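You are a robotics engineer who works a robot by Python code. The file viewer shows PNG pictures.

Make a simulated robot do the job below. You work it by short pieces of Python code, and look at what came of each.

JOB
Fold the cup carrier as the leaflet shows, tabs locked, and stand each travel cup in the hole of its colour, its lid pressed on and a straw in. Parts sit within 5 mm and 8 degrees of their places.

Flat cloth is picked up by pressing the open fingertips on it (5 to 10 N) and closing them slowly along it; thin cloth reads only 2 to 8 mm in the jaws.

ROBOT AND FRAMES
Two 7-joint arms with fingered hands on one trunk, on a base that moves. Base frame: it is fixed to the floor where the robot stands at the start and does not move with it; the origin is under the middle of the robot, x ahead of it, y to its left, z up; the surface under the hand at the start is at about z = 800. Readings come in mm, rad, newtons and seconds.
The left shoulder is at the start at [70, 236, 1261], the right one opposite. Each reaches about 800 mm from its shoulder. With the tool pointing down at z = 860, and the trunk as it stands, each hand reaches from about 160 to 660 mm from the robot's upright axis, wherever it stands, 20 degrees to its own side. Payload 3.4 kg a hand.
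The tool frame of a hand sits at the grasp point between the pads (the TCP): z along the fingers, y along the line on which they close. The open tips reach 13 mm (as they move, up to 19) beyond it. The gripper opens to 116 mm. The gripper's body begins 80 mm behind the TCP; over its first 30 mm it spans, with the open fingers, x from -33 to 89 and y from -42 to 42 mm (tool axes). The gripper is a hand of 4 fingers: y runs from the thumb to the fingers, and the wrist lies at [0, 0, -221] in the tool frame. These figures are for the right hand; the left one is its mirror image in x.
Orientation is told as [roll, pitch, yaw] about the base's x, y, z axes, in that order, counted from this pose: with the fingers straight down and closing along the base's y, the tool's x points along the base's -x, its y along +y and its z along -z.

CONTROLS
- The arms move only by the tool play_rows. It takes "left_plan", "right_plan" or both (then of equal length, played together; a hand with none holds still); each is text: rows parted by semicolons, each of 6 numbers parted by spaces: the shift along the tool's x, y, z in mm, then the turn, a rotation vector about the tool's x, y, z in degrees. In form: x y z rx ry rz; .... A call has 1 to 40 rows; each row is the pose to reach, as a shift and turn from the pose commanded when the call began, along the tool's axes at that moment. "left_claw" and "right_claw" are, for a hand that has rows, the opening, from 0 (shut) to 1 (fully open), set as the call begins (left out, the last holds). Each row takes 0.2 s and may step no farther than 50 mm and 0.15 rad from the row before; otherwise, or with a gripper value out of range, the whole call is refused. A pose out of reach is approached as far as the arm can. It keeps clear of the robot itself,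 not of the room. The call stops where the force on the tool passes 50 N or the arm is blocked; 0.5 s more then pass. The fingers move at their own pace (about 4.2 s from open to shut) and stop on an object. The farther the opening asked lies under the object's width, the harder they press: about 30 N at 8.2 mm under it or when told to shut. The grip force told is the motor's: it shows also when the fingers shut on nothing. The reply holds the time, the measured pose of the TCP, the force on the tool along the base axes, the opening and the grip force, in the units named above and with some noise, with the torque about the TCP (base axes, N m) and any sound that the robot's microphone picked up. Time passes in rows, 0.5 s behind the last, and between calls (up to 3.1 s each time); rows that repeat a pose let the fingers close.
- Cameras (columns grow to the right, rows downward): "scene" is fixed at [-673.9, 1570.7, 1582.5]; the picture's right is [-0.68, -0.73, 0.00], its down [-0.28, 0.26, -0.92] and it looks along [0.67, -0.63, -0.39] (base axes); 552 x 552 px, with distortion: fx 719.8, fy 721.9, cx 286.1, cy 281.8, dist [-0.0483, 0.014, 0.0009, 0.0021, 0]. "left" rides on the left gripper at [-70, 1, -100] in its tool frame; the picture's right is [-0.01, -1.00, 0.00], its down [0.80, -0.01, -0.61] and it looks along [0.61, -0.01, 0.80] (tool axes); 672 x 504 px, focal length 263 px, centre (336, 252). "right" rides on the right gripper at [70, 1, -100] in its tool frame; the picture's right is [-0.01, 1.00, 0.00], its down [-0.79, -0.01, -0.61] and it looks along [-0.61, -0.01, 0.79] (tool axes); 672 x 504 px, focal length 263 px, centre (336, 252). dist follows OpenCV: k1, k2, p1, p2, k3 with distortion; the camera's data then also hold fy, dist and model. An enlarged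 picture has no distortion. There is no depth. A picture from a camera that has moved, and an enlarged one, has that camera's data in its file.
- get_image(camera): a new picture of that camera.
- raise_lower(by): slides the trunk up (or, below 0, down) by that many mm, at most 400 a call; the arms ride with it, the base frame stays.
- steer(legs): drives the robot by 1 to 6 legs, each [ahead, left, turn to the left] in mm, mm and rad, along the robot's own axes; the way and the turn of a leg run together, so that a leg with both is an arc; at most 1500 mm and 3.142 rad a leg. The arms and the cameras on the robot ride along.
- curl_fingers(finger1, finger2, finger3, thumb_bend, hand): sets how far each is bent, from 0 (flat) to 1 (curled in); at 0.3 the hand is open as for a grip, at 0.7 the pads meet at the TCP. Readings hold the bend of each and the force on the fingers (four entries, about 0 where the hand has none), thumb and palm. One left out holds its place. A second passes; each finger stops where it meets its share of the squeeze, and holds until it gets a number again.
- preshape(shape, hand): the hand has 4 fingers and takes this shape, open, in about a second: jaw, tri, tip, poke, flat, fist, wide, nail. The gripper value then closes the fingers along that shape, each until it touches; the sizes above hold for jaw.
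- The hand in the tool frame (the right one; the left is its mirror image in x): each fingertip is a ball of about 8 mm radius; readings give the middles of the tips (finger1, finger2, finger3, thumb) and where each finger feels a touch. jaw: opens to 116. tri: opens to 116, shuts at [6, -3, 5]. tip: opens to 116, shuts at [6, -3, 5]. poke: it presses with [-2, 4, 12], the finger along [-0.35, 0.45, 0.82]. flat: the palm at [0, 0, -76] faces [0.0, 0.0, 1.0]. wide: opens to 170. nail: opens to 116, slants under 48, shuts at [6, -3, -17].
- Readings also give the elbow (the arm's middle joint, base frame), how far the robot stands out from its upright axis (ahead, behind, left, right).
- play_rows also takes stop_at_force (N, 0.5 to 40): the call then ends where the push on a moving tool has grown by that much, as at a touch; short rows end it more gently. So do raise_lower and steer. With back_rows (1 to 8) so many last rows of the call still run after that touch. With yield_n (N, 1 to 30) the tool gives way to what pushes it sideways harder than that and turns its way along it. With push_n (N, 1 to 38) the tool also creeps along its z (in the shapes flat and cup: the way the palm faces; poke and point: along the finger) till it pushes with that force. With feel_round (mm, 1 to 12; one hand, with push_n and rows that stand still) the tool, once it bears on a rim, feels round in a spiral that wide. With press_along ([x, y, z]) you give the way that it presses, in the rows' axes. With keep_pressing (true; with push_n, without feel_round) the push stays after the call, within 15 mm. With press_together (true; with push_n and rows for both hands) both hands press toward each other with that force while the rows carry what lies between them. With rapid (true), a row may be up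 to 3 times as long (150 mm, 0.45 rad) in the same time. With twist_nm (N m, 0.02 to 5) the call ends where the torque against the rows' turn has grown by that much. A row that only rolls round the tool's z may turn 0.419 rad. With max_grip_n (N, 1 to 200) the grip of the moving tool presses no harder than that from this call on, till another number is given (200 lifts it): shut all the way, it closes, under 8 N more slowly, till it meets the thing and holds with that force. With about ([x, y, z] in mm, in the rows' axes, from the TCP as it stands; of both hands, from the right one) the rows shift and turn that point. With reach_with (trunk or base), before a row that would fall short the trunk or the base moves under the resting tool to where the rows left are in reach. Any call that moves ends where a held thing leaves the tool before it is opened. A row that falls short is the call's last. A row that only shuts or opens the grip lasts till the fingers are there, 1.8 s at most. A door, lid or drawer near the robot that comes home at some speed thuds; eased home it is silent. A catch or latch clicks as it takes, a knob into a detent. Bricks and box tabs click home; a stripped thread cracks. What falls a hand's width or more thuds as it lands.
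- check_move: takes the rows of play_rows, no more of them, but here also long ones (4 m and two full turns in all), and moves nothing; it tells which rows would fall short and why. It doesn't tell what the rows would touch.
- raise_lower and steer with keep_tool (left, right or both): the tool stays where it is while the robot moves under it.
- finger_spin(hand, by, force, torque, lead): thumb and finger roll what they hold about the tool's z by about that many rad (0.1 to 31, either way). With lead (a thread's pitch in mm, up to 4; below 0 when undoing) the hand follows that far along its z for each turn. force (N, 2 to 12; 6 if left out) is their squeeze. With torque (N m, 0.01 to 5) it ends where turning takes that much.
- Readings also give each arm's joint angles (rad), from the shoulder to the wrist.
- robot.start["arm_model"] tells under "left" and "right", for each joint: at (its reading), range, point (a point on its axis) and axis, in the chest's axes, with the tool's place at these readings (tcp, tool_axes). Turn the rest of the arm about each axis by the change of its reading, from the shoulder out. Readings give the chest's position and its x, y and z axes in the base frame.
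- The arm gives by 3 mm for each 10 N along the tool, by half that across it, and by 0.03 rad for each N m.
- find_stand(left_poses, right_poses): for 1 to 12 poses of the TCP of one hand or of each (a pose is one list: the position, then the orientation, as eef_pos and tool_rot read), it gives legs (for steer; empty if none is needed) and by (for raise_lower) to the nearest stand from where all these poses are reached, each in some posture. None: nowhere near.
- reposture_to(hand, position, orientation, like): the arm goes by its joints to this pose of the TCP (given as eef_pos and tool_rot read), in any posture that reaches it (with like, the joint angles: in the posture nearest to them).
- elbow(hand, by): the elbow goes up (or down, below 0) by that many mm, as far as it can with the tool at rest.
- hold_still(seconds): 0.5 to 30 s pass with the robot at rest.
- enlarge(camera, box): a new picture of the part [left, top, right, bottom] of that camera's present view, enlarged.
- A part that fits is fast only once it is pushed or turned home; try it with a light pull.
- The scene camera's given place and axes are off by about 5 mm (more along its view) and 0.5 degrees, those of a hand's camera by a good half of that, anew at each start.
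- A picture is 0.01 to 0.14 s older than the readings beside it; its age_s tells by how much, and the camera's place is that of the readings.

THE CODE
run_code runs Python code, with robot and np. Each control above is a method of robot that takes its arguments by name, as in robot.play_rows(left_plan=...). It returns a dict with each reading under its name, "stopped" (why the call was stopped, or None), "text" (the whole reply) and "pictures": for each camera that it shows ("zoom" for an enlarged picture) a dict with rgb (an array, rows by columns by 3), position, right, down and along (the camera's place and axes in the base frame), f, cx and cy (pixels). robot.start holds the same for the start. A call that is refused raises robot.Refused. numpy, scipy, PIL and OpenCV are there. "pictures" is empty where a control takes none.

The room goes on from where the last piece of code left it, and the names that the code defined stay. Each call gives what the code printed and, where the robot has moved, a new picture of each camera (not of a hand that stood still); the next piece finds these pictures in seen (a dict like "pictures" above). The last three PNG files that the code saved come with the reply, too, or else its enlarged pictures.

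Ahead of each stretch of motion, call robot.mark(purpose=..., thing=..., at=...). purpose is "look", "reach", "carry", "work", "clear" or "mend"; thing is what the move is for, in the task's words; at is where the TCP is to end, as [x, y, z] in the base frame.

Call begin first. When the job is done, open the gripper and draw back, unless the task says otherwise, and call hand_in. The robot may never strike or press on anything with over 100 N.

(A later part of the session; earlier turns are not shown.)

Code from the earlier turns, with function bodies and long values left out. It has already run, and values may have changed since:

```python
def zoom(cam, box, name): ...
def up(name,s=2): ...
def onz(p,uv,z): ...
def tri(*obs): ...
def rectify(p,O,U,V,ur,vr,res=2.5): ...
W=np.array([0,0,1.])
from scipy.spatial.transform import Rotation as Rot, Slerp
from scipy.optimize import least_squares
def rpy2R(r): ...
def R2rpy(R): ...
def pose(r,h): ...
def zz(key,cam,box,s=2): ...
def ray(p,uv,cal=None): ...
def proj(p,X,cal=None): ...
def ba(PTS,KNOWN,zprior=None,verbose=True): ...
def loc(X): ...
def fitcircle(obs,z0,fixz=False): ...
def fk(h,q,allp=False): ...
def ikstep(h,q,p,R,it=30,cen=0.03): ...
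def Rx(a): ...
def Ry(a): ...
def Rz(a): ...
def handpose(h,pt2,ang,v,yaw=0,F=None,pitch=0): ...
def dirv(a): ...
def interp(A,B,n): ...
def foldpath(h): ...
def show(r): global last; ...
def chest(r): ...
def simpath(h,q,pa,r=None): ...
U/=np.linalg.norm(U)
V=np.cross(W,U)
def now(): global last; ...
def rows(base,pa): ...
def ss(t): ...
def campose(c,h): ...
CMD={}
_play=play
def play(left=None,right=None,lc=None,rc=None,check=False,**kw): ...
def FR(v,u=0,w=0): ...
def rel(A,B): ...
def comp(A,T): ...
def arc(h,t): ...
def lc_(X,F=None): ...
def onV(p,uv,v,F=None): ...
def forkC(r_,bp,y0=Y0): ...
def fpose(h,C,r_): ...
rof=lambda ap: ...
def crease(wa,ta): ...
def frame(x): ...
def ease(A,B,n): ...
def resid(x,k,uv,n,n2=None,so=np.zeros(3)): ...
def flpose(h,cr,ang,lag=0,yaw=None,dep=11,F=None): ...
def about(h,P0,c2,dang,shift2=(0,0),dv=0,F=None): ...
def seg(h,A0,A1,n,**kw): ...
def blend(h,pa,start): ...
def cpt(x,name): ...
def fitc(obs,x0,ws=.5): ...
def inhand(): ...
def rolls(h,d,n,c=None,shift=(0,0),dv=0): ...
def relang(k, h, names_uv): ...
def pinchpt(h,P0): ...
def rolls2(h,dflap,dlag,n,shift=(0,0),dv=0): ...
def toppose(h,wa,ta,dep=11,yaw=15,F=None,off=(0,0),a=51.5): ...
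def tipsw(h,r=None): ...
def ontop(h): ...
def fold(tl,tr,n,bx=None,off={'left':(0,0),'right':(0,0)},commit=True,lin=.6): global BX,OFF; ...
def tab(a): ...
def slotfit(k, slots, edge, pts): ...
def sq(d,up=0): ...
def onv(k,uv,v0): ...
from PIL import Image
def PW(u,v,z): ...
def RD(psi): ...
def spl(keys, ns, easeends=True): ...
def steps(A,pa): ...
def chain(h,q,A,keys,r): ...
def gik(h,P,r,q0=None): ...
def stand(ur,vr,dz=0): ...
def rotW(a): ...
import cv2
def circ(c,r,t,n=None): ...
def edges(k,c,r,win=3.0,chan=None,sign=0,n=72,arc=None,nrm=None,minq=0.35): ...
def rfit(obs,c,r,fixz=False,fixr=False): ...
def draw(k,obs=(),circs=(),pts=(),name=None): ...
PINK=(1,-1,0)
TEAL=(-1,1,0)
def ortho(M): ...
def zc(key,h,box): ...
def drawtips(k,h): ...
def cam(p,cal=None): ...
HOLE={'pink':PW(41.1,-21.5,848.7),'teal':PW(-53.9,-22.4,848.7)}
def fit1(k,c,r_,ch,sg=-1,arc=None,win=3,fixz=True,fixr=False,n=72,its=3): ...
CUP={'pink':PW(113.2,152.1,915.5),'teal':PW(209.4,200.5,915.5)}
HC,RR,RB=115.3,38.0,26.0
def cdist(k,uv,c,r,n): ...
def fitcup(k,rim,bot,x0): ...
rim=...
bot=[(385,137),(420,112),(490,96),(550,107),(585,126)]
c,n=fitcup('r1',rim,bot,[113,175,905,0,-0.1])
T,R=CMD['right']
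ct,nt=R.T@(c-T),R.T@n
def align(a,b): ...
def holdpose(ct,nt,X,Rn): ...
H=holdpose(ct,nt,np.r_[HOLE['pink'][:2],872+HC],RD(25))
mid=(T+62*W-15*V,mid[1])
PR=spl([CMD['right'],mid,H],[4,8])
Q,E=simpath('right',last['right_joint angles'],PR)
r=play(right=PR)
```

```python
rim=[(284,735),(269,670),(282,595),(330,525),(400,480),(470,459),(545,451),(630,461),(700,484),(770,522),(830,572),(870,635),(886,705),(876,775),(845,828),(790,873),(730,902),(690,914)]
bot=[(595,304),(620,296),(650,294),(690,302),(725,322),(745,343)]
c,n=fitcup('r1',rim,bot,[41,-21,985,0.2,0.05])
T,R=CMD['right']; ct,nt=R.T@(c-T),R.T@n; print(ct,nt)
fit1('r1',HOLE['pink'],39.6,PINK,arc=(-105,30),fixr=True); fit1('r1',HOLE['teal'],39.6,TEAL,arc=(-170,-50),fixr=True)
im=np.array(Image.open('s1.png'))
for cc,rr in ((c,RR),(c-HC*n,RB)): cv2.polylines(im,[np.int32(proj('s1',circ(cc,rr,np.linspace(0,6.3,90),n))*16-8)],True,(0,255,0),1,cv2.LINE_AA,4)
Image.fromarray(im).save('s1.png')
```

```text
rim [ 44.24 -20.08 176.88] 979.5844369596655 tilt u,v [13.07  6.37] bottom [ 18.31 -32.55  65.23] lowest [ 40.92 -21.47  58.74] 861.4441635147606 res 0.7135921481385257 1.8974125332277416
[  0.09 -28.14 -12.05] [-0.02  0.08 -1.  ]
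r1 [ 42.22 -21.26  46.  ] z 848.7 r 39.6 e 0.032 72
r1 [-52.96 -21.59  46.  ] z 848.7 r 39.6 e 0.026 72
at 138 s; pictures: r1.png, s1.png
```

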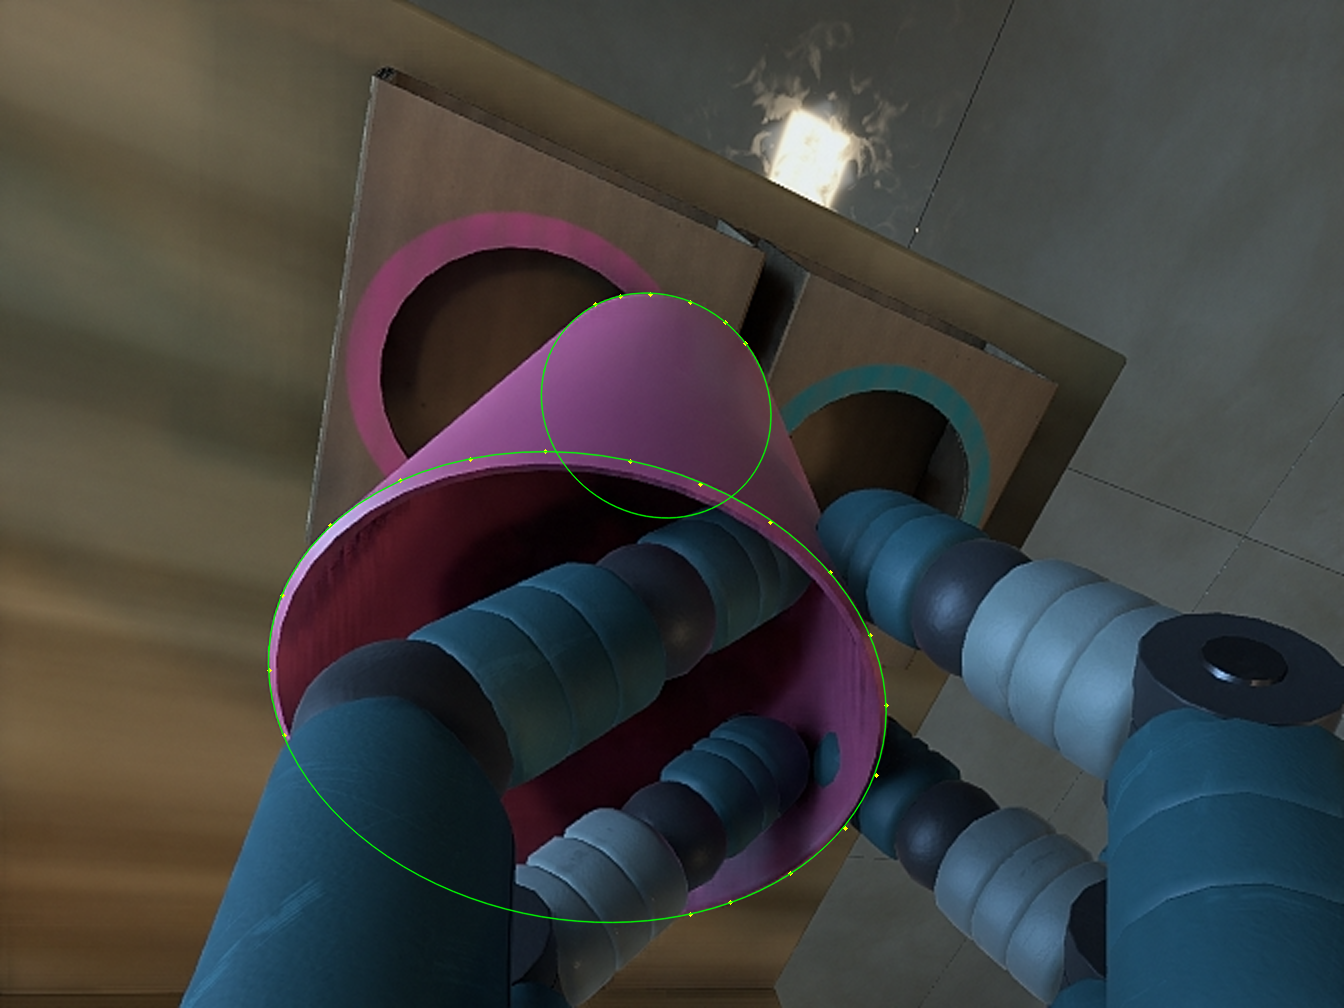

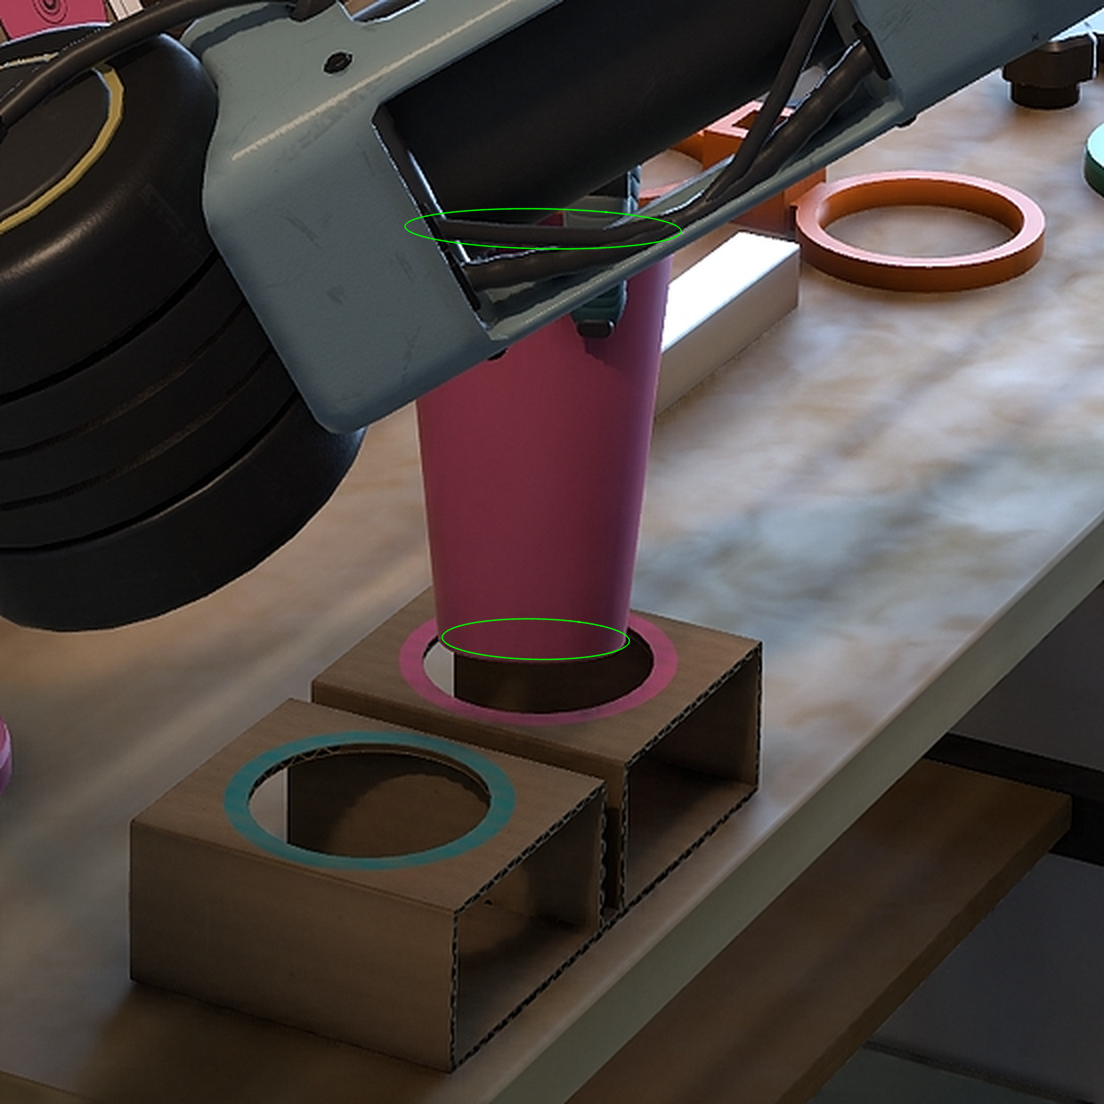

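```python
X=PW(41.6,-21.6,860+HC)
H1=holdpose(ct,nt,X,CMD['right'][1]); H2=(H1[0]-40*W,H1[1])
PR=spl([CMD['right'],H1,H2],[4,4]); print(steps(CMD['right'],PR))
robot.mark(purpose='carry',thing='pink travel cup',at=[float(x) for x in H1[0]-57*W])
r=play(right=PR,stop_at_force=4)
zc('r1','right',[130,40,450,340]); zz('s1','scene',[230,260,370,400])
```

```text
(np.float64(13.46476295901698), np.float64(0.08669740751459491))
t 141.5 stopped None base [1.8, 456.5, 0.282] chest [7.5, 457.4, 1261.5]
left uvw [-223.6   114.49   97.2 ] F [-0.09 -0.29  0.7 ] M [0.01 0.02 0.02] w 96.8 g 0.0 [0.1, 0.0, 0.1, 0.0, 0.1, 0.0] q [0.878, 0.81, -1.03, 1.538, 1.11, -1.555, 0.867]
right uvw [ 15.3  -34.43 123.8 ] F [ 0.71  0.62 -0.7 ] M [ 0.01  0.03 -0.01] w 4.7 g 12.1 [8.6, 9.4, 11.3, 0.1, 12.1, 0.0] q [0.867, 0.257, -1.262, 1.838, 0.956, -1.737, -0.614]
right_touch [[16.2, 2.8, 2.2], [-16.3, 3.4, 1.9], [-23.2, -4.7, 4.3], [22.0, -5.1, 5.0]]
right joints allow a turn about the tool's z of [3.84, -2.443]
right err [ 0.07 -0.82  1.07] [-0.38 -0.06 -0.11]
r1 reading-cmd [ 0.7  -1.35 -1.22] [-0.39 -0.1  -0.16] sub [ 0.  0. -0.]
at 141 s; pictures: scene, right, r1.png, s1.png
```

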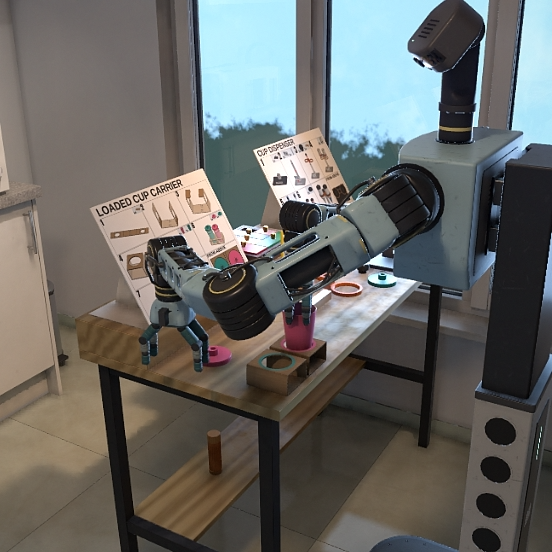

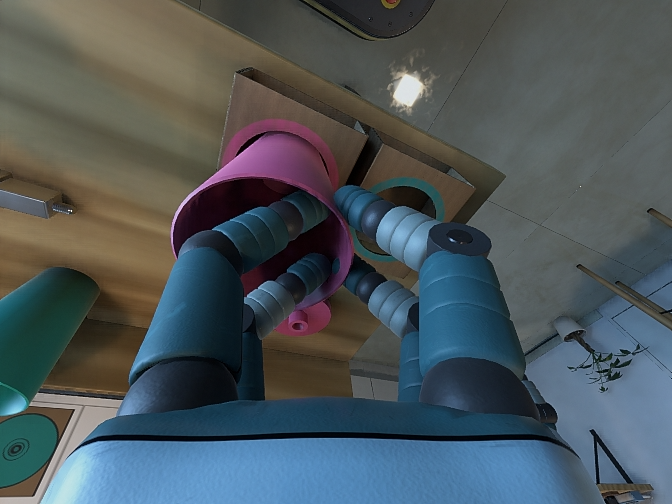

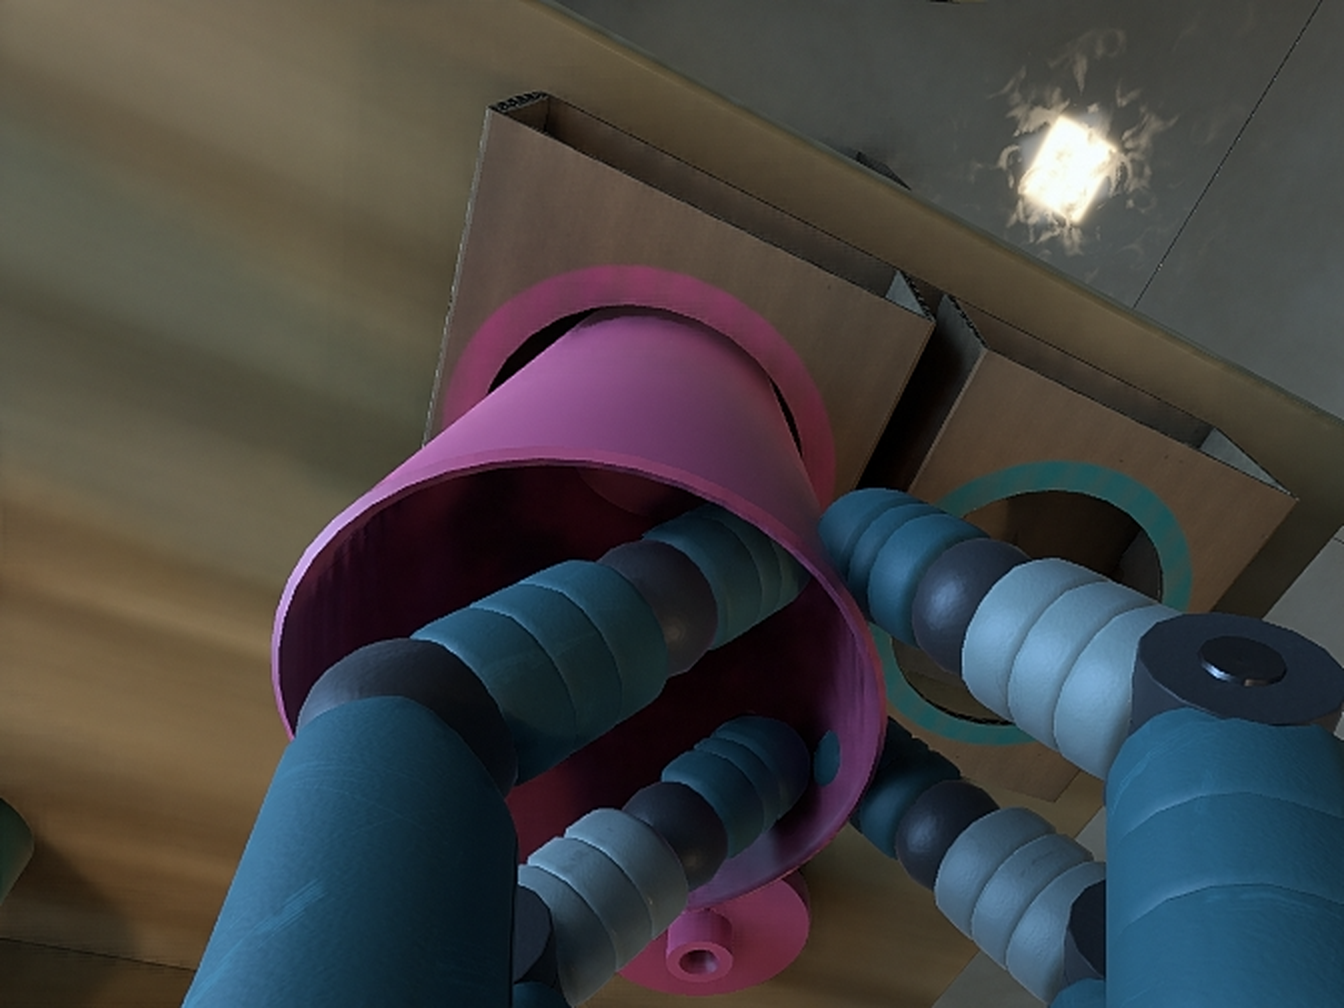

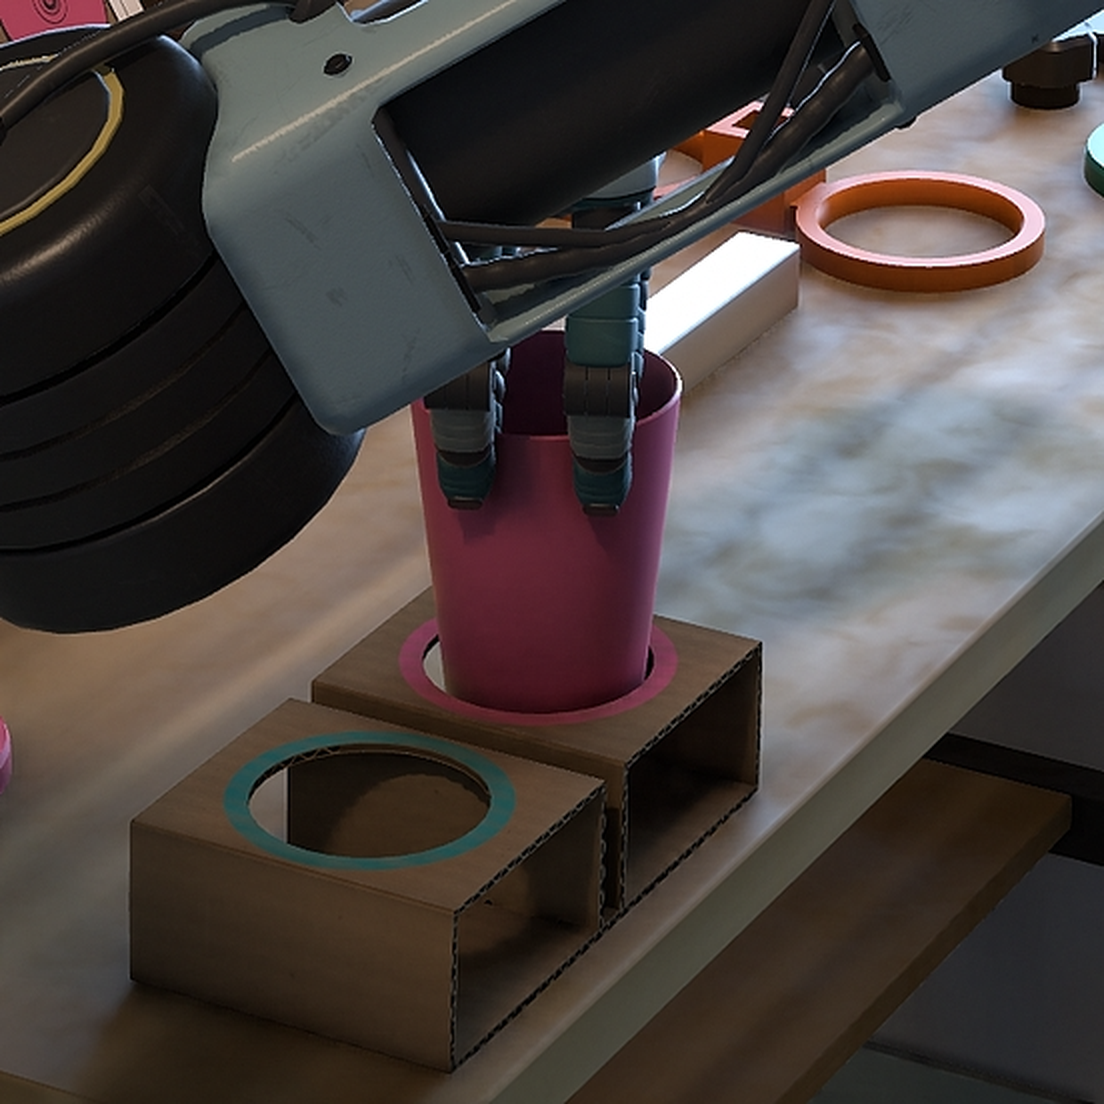

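```python
A=CMD['right']; B=(A[0]+1.3*V-0.3*U-6*W,A[1]); Cc=(B[0]-13*W,A[1])
r=play(right=[B]+interp(B,Cc,4),stop_at_force=2.5)
print('cup bottom z',(CMD['right'][0]+CMD['right'][1]@(ct-HC*nt))[2])
if abs((CMD['right'][0]+CMD['right'][1]@(ct-HC*nt))[2]-802.5)<3.5:
    robot.mark(purpose='clear',thing='pink travel cup',at=[float(x) for x in CMD['right'][0]+45*W])
    r=play(right=[CMD['right']],rc=20)
zc('r1','right',[130,40,450,340]); zz('s1','scene',[230,260,370,400])
```

```text
t 143.3 stopped stopped in row 5 (right hand): the force on the tool changed by as much as was asked; the commanded pose now lies on the row's line, as far along as the tool got base [1.8, 456.5, 0.282] chest [7.6, 457.3, 1261.4]
left uvw [-223.45  114.65   97.2 ] F [-0.39 -0.61  0.8 ] M [ 0.   -0.02 -0.02] w 96.8 g 0.0 [0.0, 0.0, 0.1, 0.1, 0.1, 0.0] q [0.878, 0.808, -1.03, 1.538, 1.11, -1.555, 0.867]
right uvw [ 13.33 -33.01 105.4 ] F [-0.07  0.12  0.4 ] M [0.   0.   0.03] w 4.8 g 12.1 [9.7, 9.7, 12.6, 0.0, 14.2, 0.0] q [0.85, 0.257, -1.283, 1.805, 0.932, -1.696, -0.634]
right_touch [[16.2, 2.4, 1.6], [-16.2, 3.0, 1.9], [-22.6, -5.4, 4.4], [21.5, -3.2, 4.9]]
right joints allow a turn about the tool's z of [4.014, -2.443]
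stopped in row 5 (right hand) the force on the tool changed by as much as was asked; the commanded pose now lies on the row's line, as far along as the tool got
right err [-1.61 -0.69  1.67] [-0.3  -0.22 -0.17]
cup bottom z 802.7083336428332
t 144.6 stopped None base [1.8, 456.5, 0.282] chest [7.4, 457.3, 1261.5]
left uvw [-223.5   114.46   97.3 ] F [-0.53 -0.37  0.3 ] M [-0.02  0.02 -0.04] w 96.8 g 0.1 [0.0, 0.0, 0.0, 0.0, 0.1, 0.0] q [0.878, 0.808, -1.03, 1.538, 1.11, -1.555, 0.867]
right uvw [ 13.17 -33.18 105.6 ] F [-0.5  -0.27  1.1 ] M [-0.02  0.01 -0.01] w 20.0 g 0.1 [0.0, 0.0, 0.1, 0.0, 0.0, 0.1] q [0.85, 0.257, -1.283, 1.805, 0.932, -1.696, -0.634]
left_mean force [-0.35, -0.02, -0.18]
right_mean force [-0.01, -0.2, 0.07]
right joints allow a turn about the tool's z of [4.014, -2.443]
right err [-0.15 -0.16  0.2 ] [0.01 0.26 0.12]
r1 reading-cmd [ 1.59  0.39 -0.06] [-0.08  0.14  0.09] sub [ 0. -0. -0.]
at 145 s; pictures: scene, right, r1.png, s1.png
```

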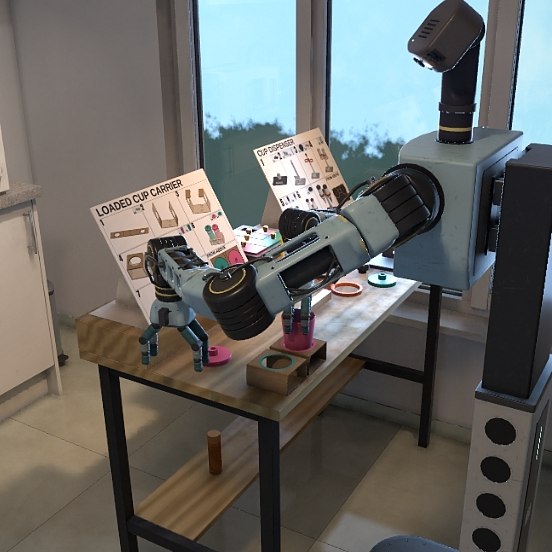

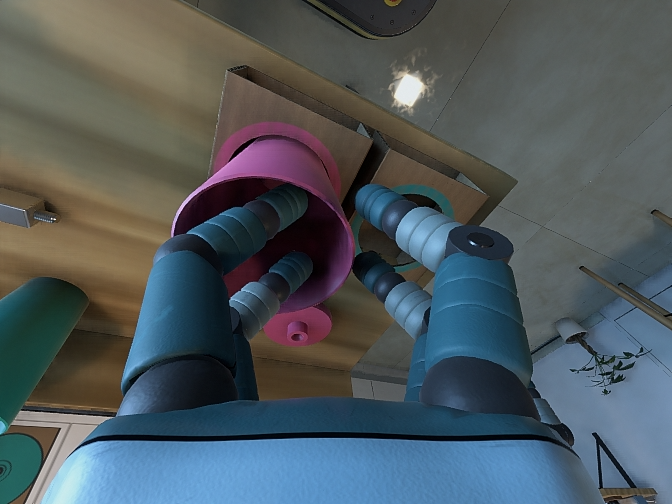

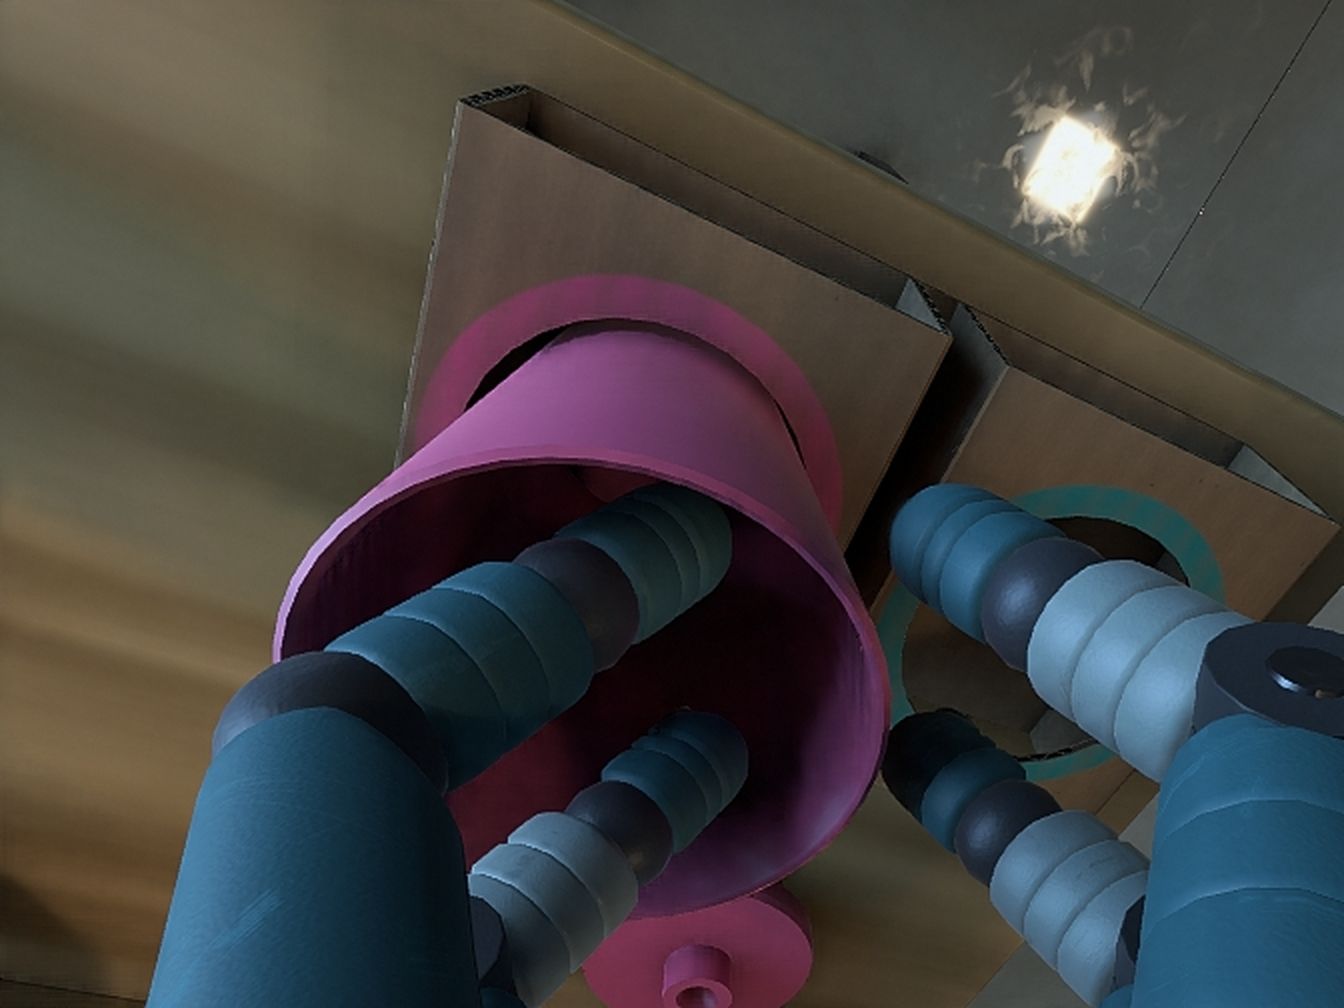

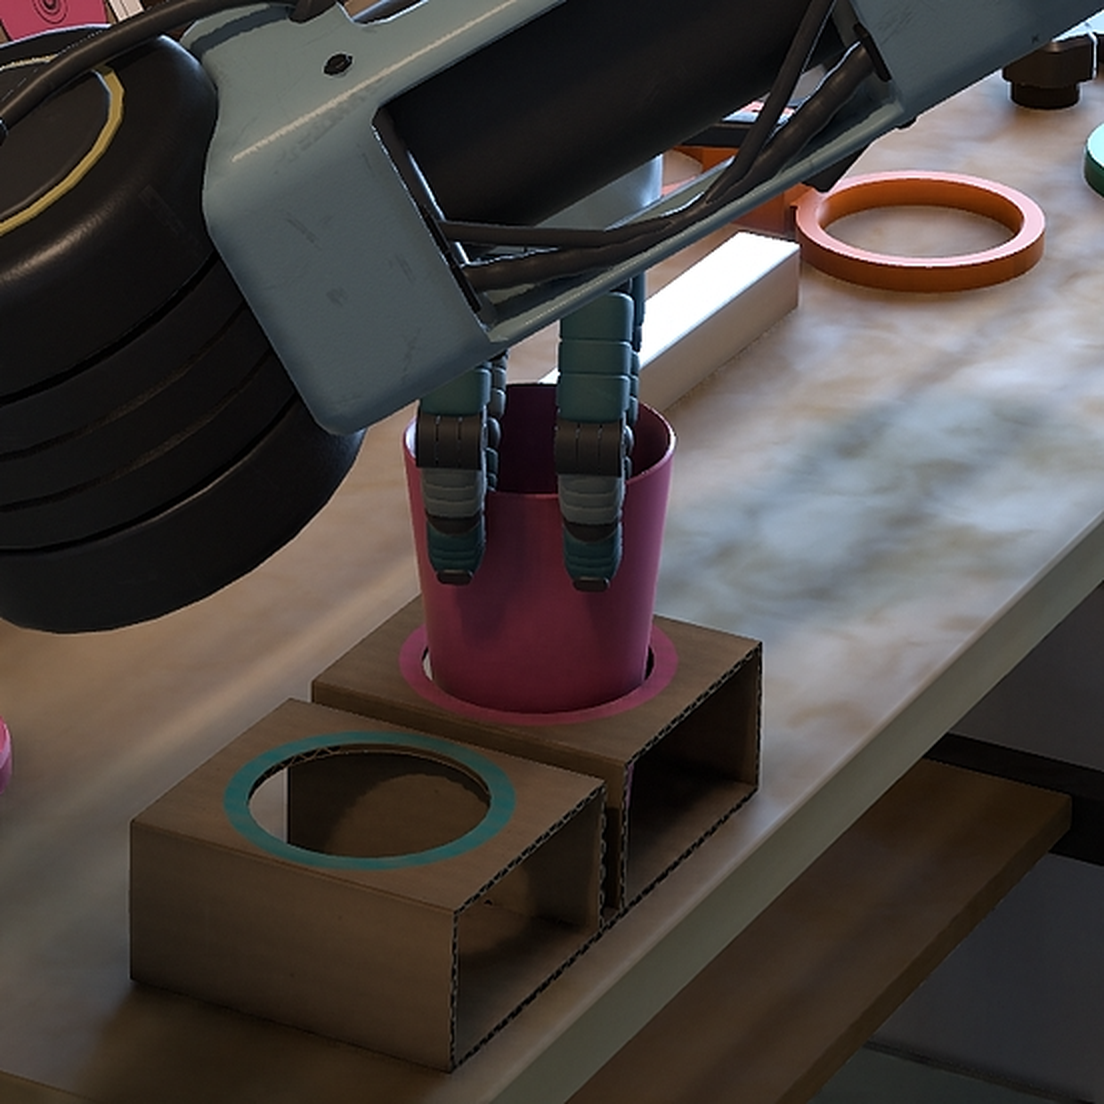

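```python
CMD['right']=(np.r_[B[0][:2],907.8],A[1])
ERR={'left':[],'right':[]}
def play(left=None,right=None,lc=None,rc=None,check=False,**kw):
    old=dict(CMD); r=_play(left,right,lc,rc,check,base=CMD,**kw)
    if not check:
        for h,pa in (('left',left),('right',right)):
            if pa is None: continue
            p,R=pose(r,h)
            if 'push_n' in kw and 'feel_round' not in kw and 'yield_n' not in kw and r['stopped'] is None:
                z=pa[-1][1][:,2]; CMD[h]=(pa[-1][0]+z*((p-pa[-1][0])@z),pa[-1][1])
            elif 'push_n' in kw or 'yield_n' in kw: CMD[h]=(p,R)
            elif r['stopped'] is None: CMD[h]=pa[-1]; ERR[h].append(loc(p)-loc(pa[-1][0]))
            elif "on the row's line" in r['stopped']:
                a=[old[h]]+pa; fine=sum([interp(a[i],a[i+1],40) for i in range(len(pa))],[a[0]])
                CMD[h]=min(fine,key=lambda x:np.linalg.norm(x[0]-p))
            else: CMD[h]=(p,R)
    return r
CT,NT=np.array([0,-28.1,-12.5]),np.array([0,0.085,-0.9964])
GT=holdpose(CT,NT,PW(209.7,200.3,915.4),RD(25))
A=CMD['right']; HT=(GT[0]+38*W,GT[1])
PR=spl([A,(A[0]+32*W,A[1]),(A[0]+48*W+0.2*(HT[0]-A[0])*[1,1,0],A[1]),HT],[3,3,7]); print(steps(A,PR)); print(np.array([loc(p) for p,_ in PR]))
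Q,E=simpath('right',last['right_joint angles'],PR); print(np.c_[Q,E][::4])
robot.mark(purpose='reach',thing='teal travel cup',at=[float(x) for x in GT[0]])
r=play(right=PR,rc=24)
zc('r1','right',[130,40,450,340]); zz('s1','scene',[230,260,370,400])
c2,r2_,ob2=fit1('r1',PW(209.7,200.3,915.4),38,TEAL,arc=(-30,230),win=3); draw('r1',ob2,[(c2,r2_),(np.r_[c2[:2],800],26)])
```

```text
(np.float64(42.48804982244084), np.float64(0.005145054707026842))
[[ 14.93 -32.32 111.82]
 [ 14.93 -32.32 125.64]
 [ 14.93 -32.32 137.1 ]
 [ 20.62 -24.88 144.41]
 [ 33.79  -7.64 150.53]
 [ 48.62  11.75 153.1 ]
 [ 66.15  34.68 152.41]
 [ 89.31  64.99 150.63]
 [115.07  98.69 148.19]
 [140.4  131.81 145.54]
 [162.24 160.39 143.11]
 [177.58 180.45 141.32]
 [183.36 188.02 140.63]]
[[ 0.88  0.25 -1.3   1.8   0.95 -1.69 -0.63  0.  ]
 [ 1.01  0.31 -1.28  1.81  1.09 -1.7  -0.64  0.  ]
 [ 1.11  0.43 -1.23  1.51  1.2  -1.62 -1.02  0.  ]
 [ 1.19  0.33 -1.17  1.    1.21 -1.57 -1.42  0.  ]]
t 147.9 stopped None base [1.8, 456.5, 0.282] chest [8.3, 457.2, 1261.5]
left uvw [-223.38  114.53   97.3 ] F [-0.5  -0.27 -0.8 ] M [ 0.01 -0.01 -0.01] w 96.8 g 0.0 [0.0, 0.0, 0.0, 0.0, 0.0, 0.1] q [0.876, 0.812, -1.03, 1.541, 1.11, -1.555, 0.869]
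right uvw [183.58 187.77 143.  ] F [ 1.07 -0.63 -0.3 ] M [ 0.01 -0.04  0.04] w 23.6 g 0.1 [0.0, 0.1, 0.1, 0.0, 0.0, 0.1] q [1.131, 0.333, -1.063, 1.037, 1.122, -1.63, -1.422]
right joints allow a turn about the tool's z of [4.887, -1.571]
right err [ 0.22 -0.25  2.37] [-0.33  0.03 -0.28]
r1 reading-cmd [ 0.99 -0.34  2.04] [-0.39 -0.05 -0.28] sub [-0. -0. -0.]
r1 [208.95 200.23 112.7 ] z 915.4 r 37.76 e 0.061 48
at 148 s; pictures: scene, right, s1.png, r1.png
```

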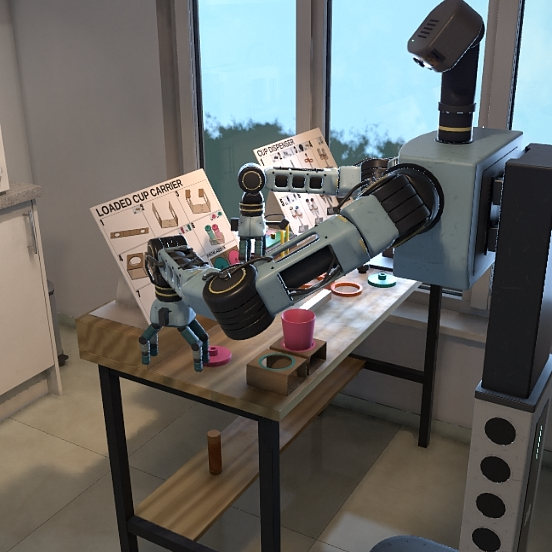

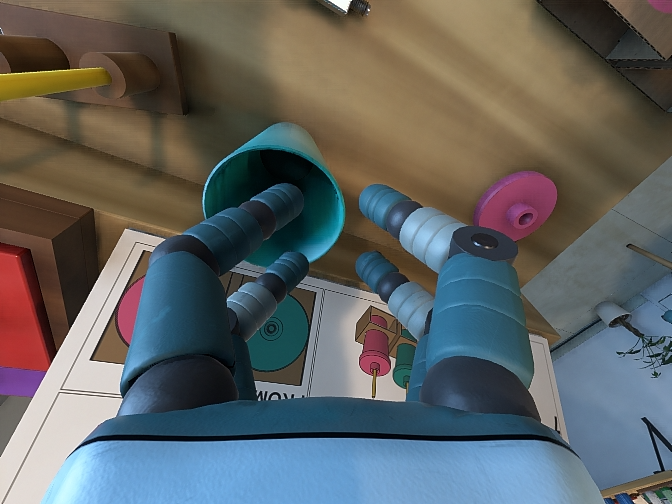

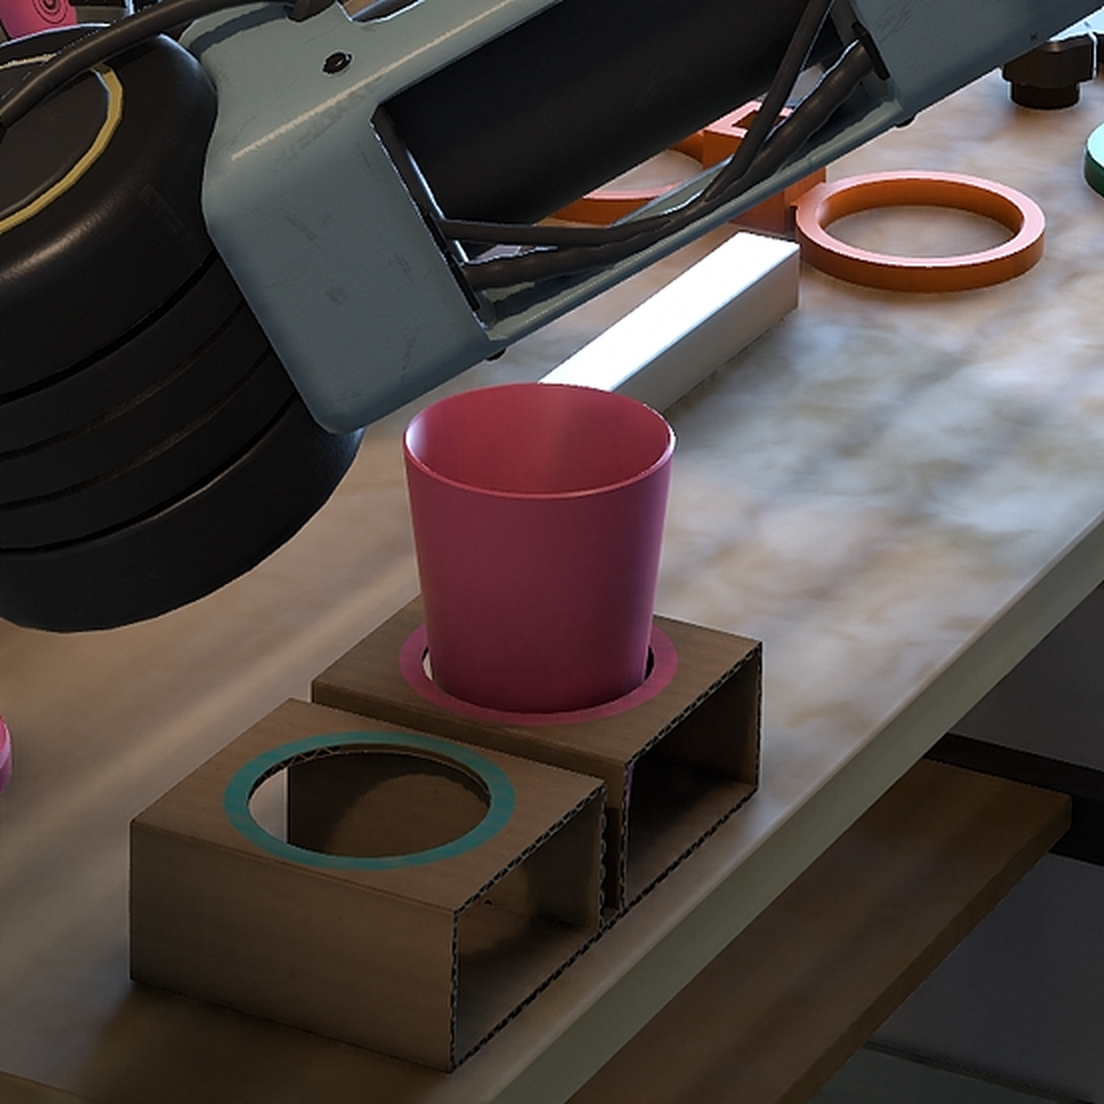

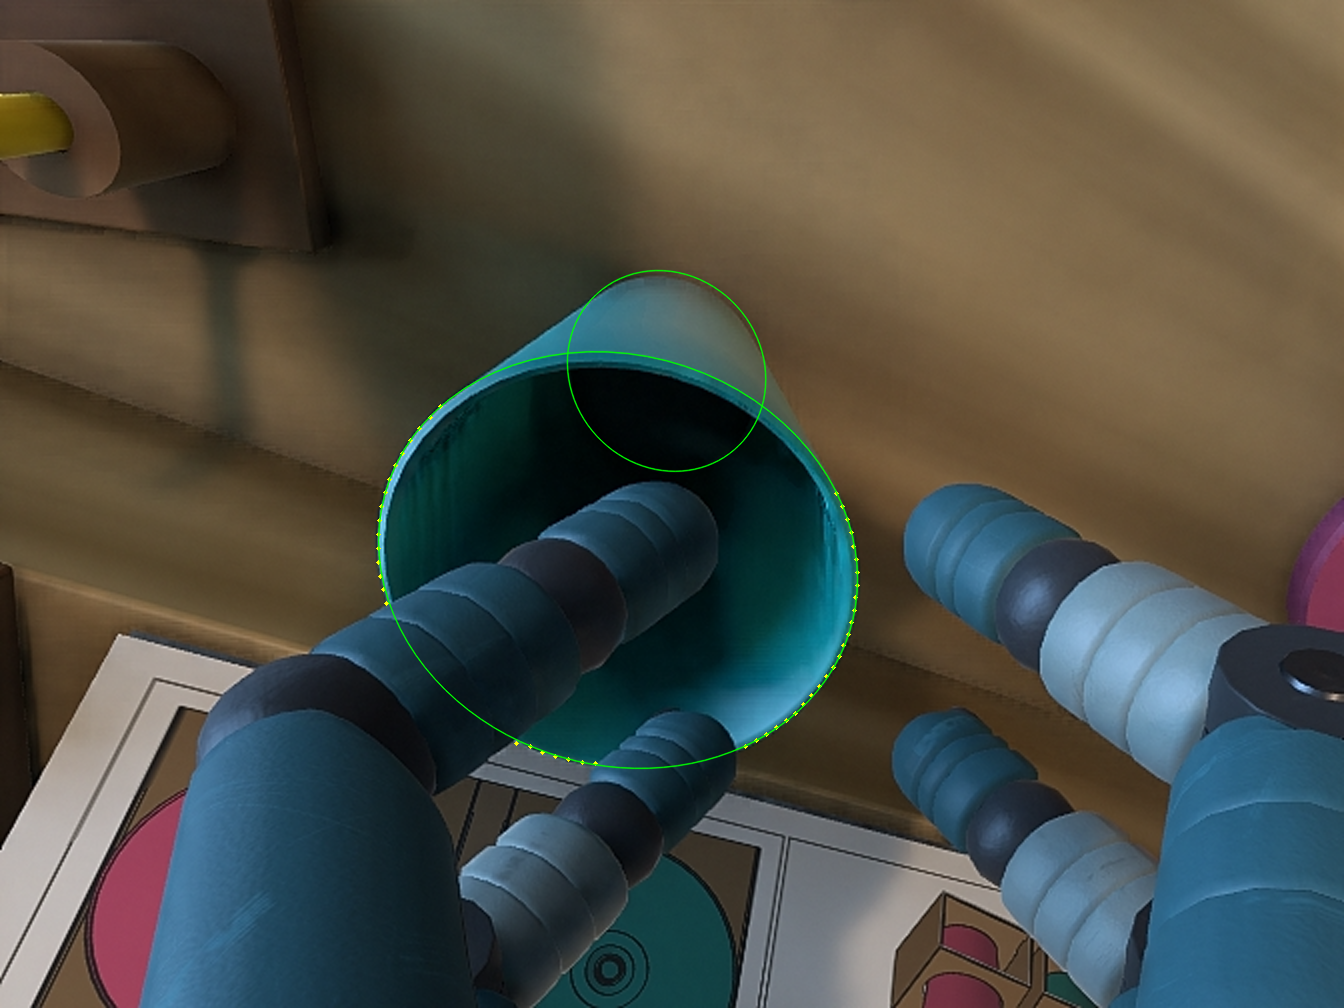

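```python
zc('rStraw','right',[0,0,200,150])
GT=holdpose(CT,NT,PW(209.1,200.3,914.0),RD(25))
r=play(right=ease(CMD['right'],GT,5),stop_at_force=3)
if r['stopped'] is None and 'right_touch' not in r:
    r=play(right=[GT],rc=0,max_grip_n=12)
zc('r1','right',[130,40,450,340])
```

```text
rStraw reading-cmd [ 0.99 -0.34  2.04] [-0.39 -0.05 -0.28] sub [-0. -0. -0.]
t 150.1 stopped None base [1.8, 456.5, 0.282] chest [8.3, 457.1, 1261.5]
left uvw [-223.25  114.6    97.3 ] F [ 0.39 -0.43  0.  ] M [-0.01  0.01 -0.02] w 96.8 g 0.0 [0.0, 0.0, 0.0, 0.0, 0.0, 0.1] q [0.876, 0.812, -1.03, 1.541, 1.11, -1.555, 0.869]
right uvw [181.86 187.24 101.9 ] F [-0.19  0.06 -0.2 ] M [0.01 0.01 0.  ] w 23.6 g 0.0 [0.1, 0.1, 0.0, 0.0, 0.0, 0.1] q [1.086, 0.297, -1.08, 0.951, 1.093, -1.546, -1.464]
right joints allow a turn about the tool's z of [4.712, -1.571]
right err [-0.91 -0.78  0.67] [-0.33  0.03 -0.39]
t 151.7 stopped None base [1.8, 456.5, 0.282] chest [8.2, 457.1, 1261.5]
left uvw [-223.16  114.57   97.4 ] F [-0.3  -0.64  0.3 ] M [-0.02 -0.01 -0.01] w 96.8 g 0.1 [0.0, 0.0, 0.1, 0.0, 0.0, 0.0] q [0.876, 0.812, -1.03, 1.541, 1.11, -1.555, 0.869]
right uvw [181.76 187.27 101.9 ] F [ 0.62 -0.71  0.3 ] M [ 0.04 -0.03 -0.02] w 0.7 g 11.9 [11.0, 10.3, 10.5, 0.0, 10.9, 0.0] q [1.086, 0.297, -1.08, 0.951, 1.091, -1.546, -1.463]
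left_mean force [-0.08, -0.05, 0.0]
right_mean force [0.02, -0.05, 0.03]
right_touch [[17.1, 5.2, 3.6], [-16.4, 5.4, 3.7], [-22.1, -3.3, 5.1], [21.5, -2.6, 5.4]]
right joints allow a turn about the tool's z of [4.712, -1.571]
right err [-1.   -0.75  0.67] [-0.28 -0.07 -0.28]
r1 reading-cmd [-0.05  0.46 -0.06] [-0.19 -0.03 -0.25] sub [-0. -0.  0.]
at 152 s; pictures: scene, right, rStraw.png, r1.png
```

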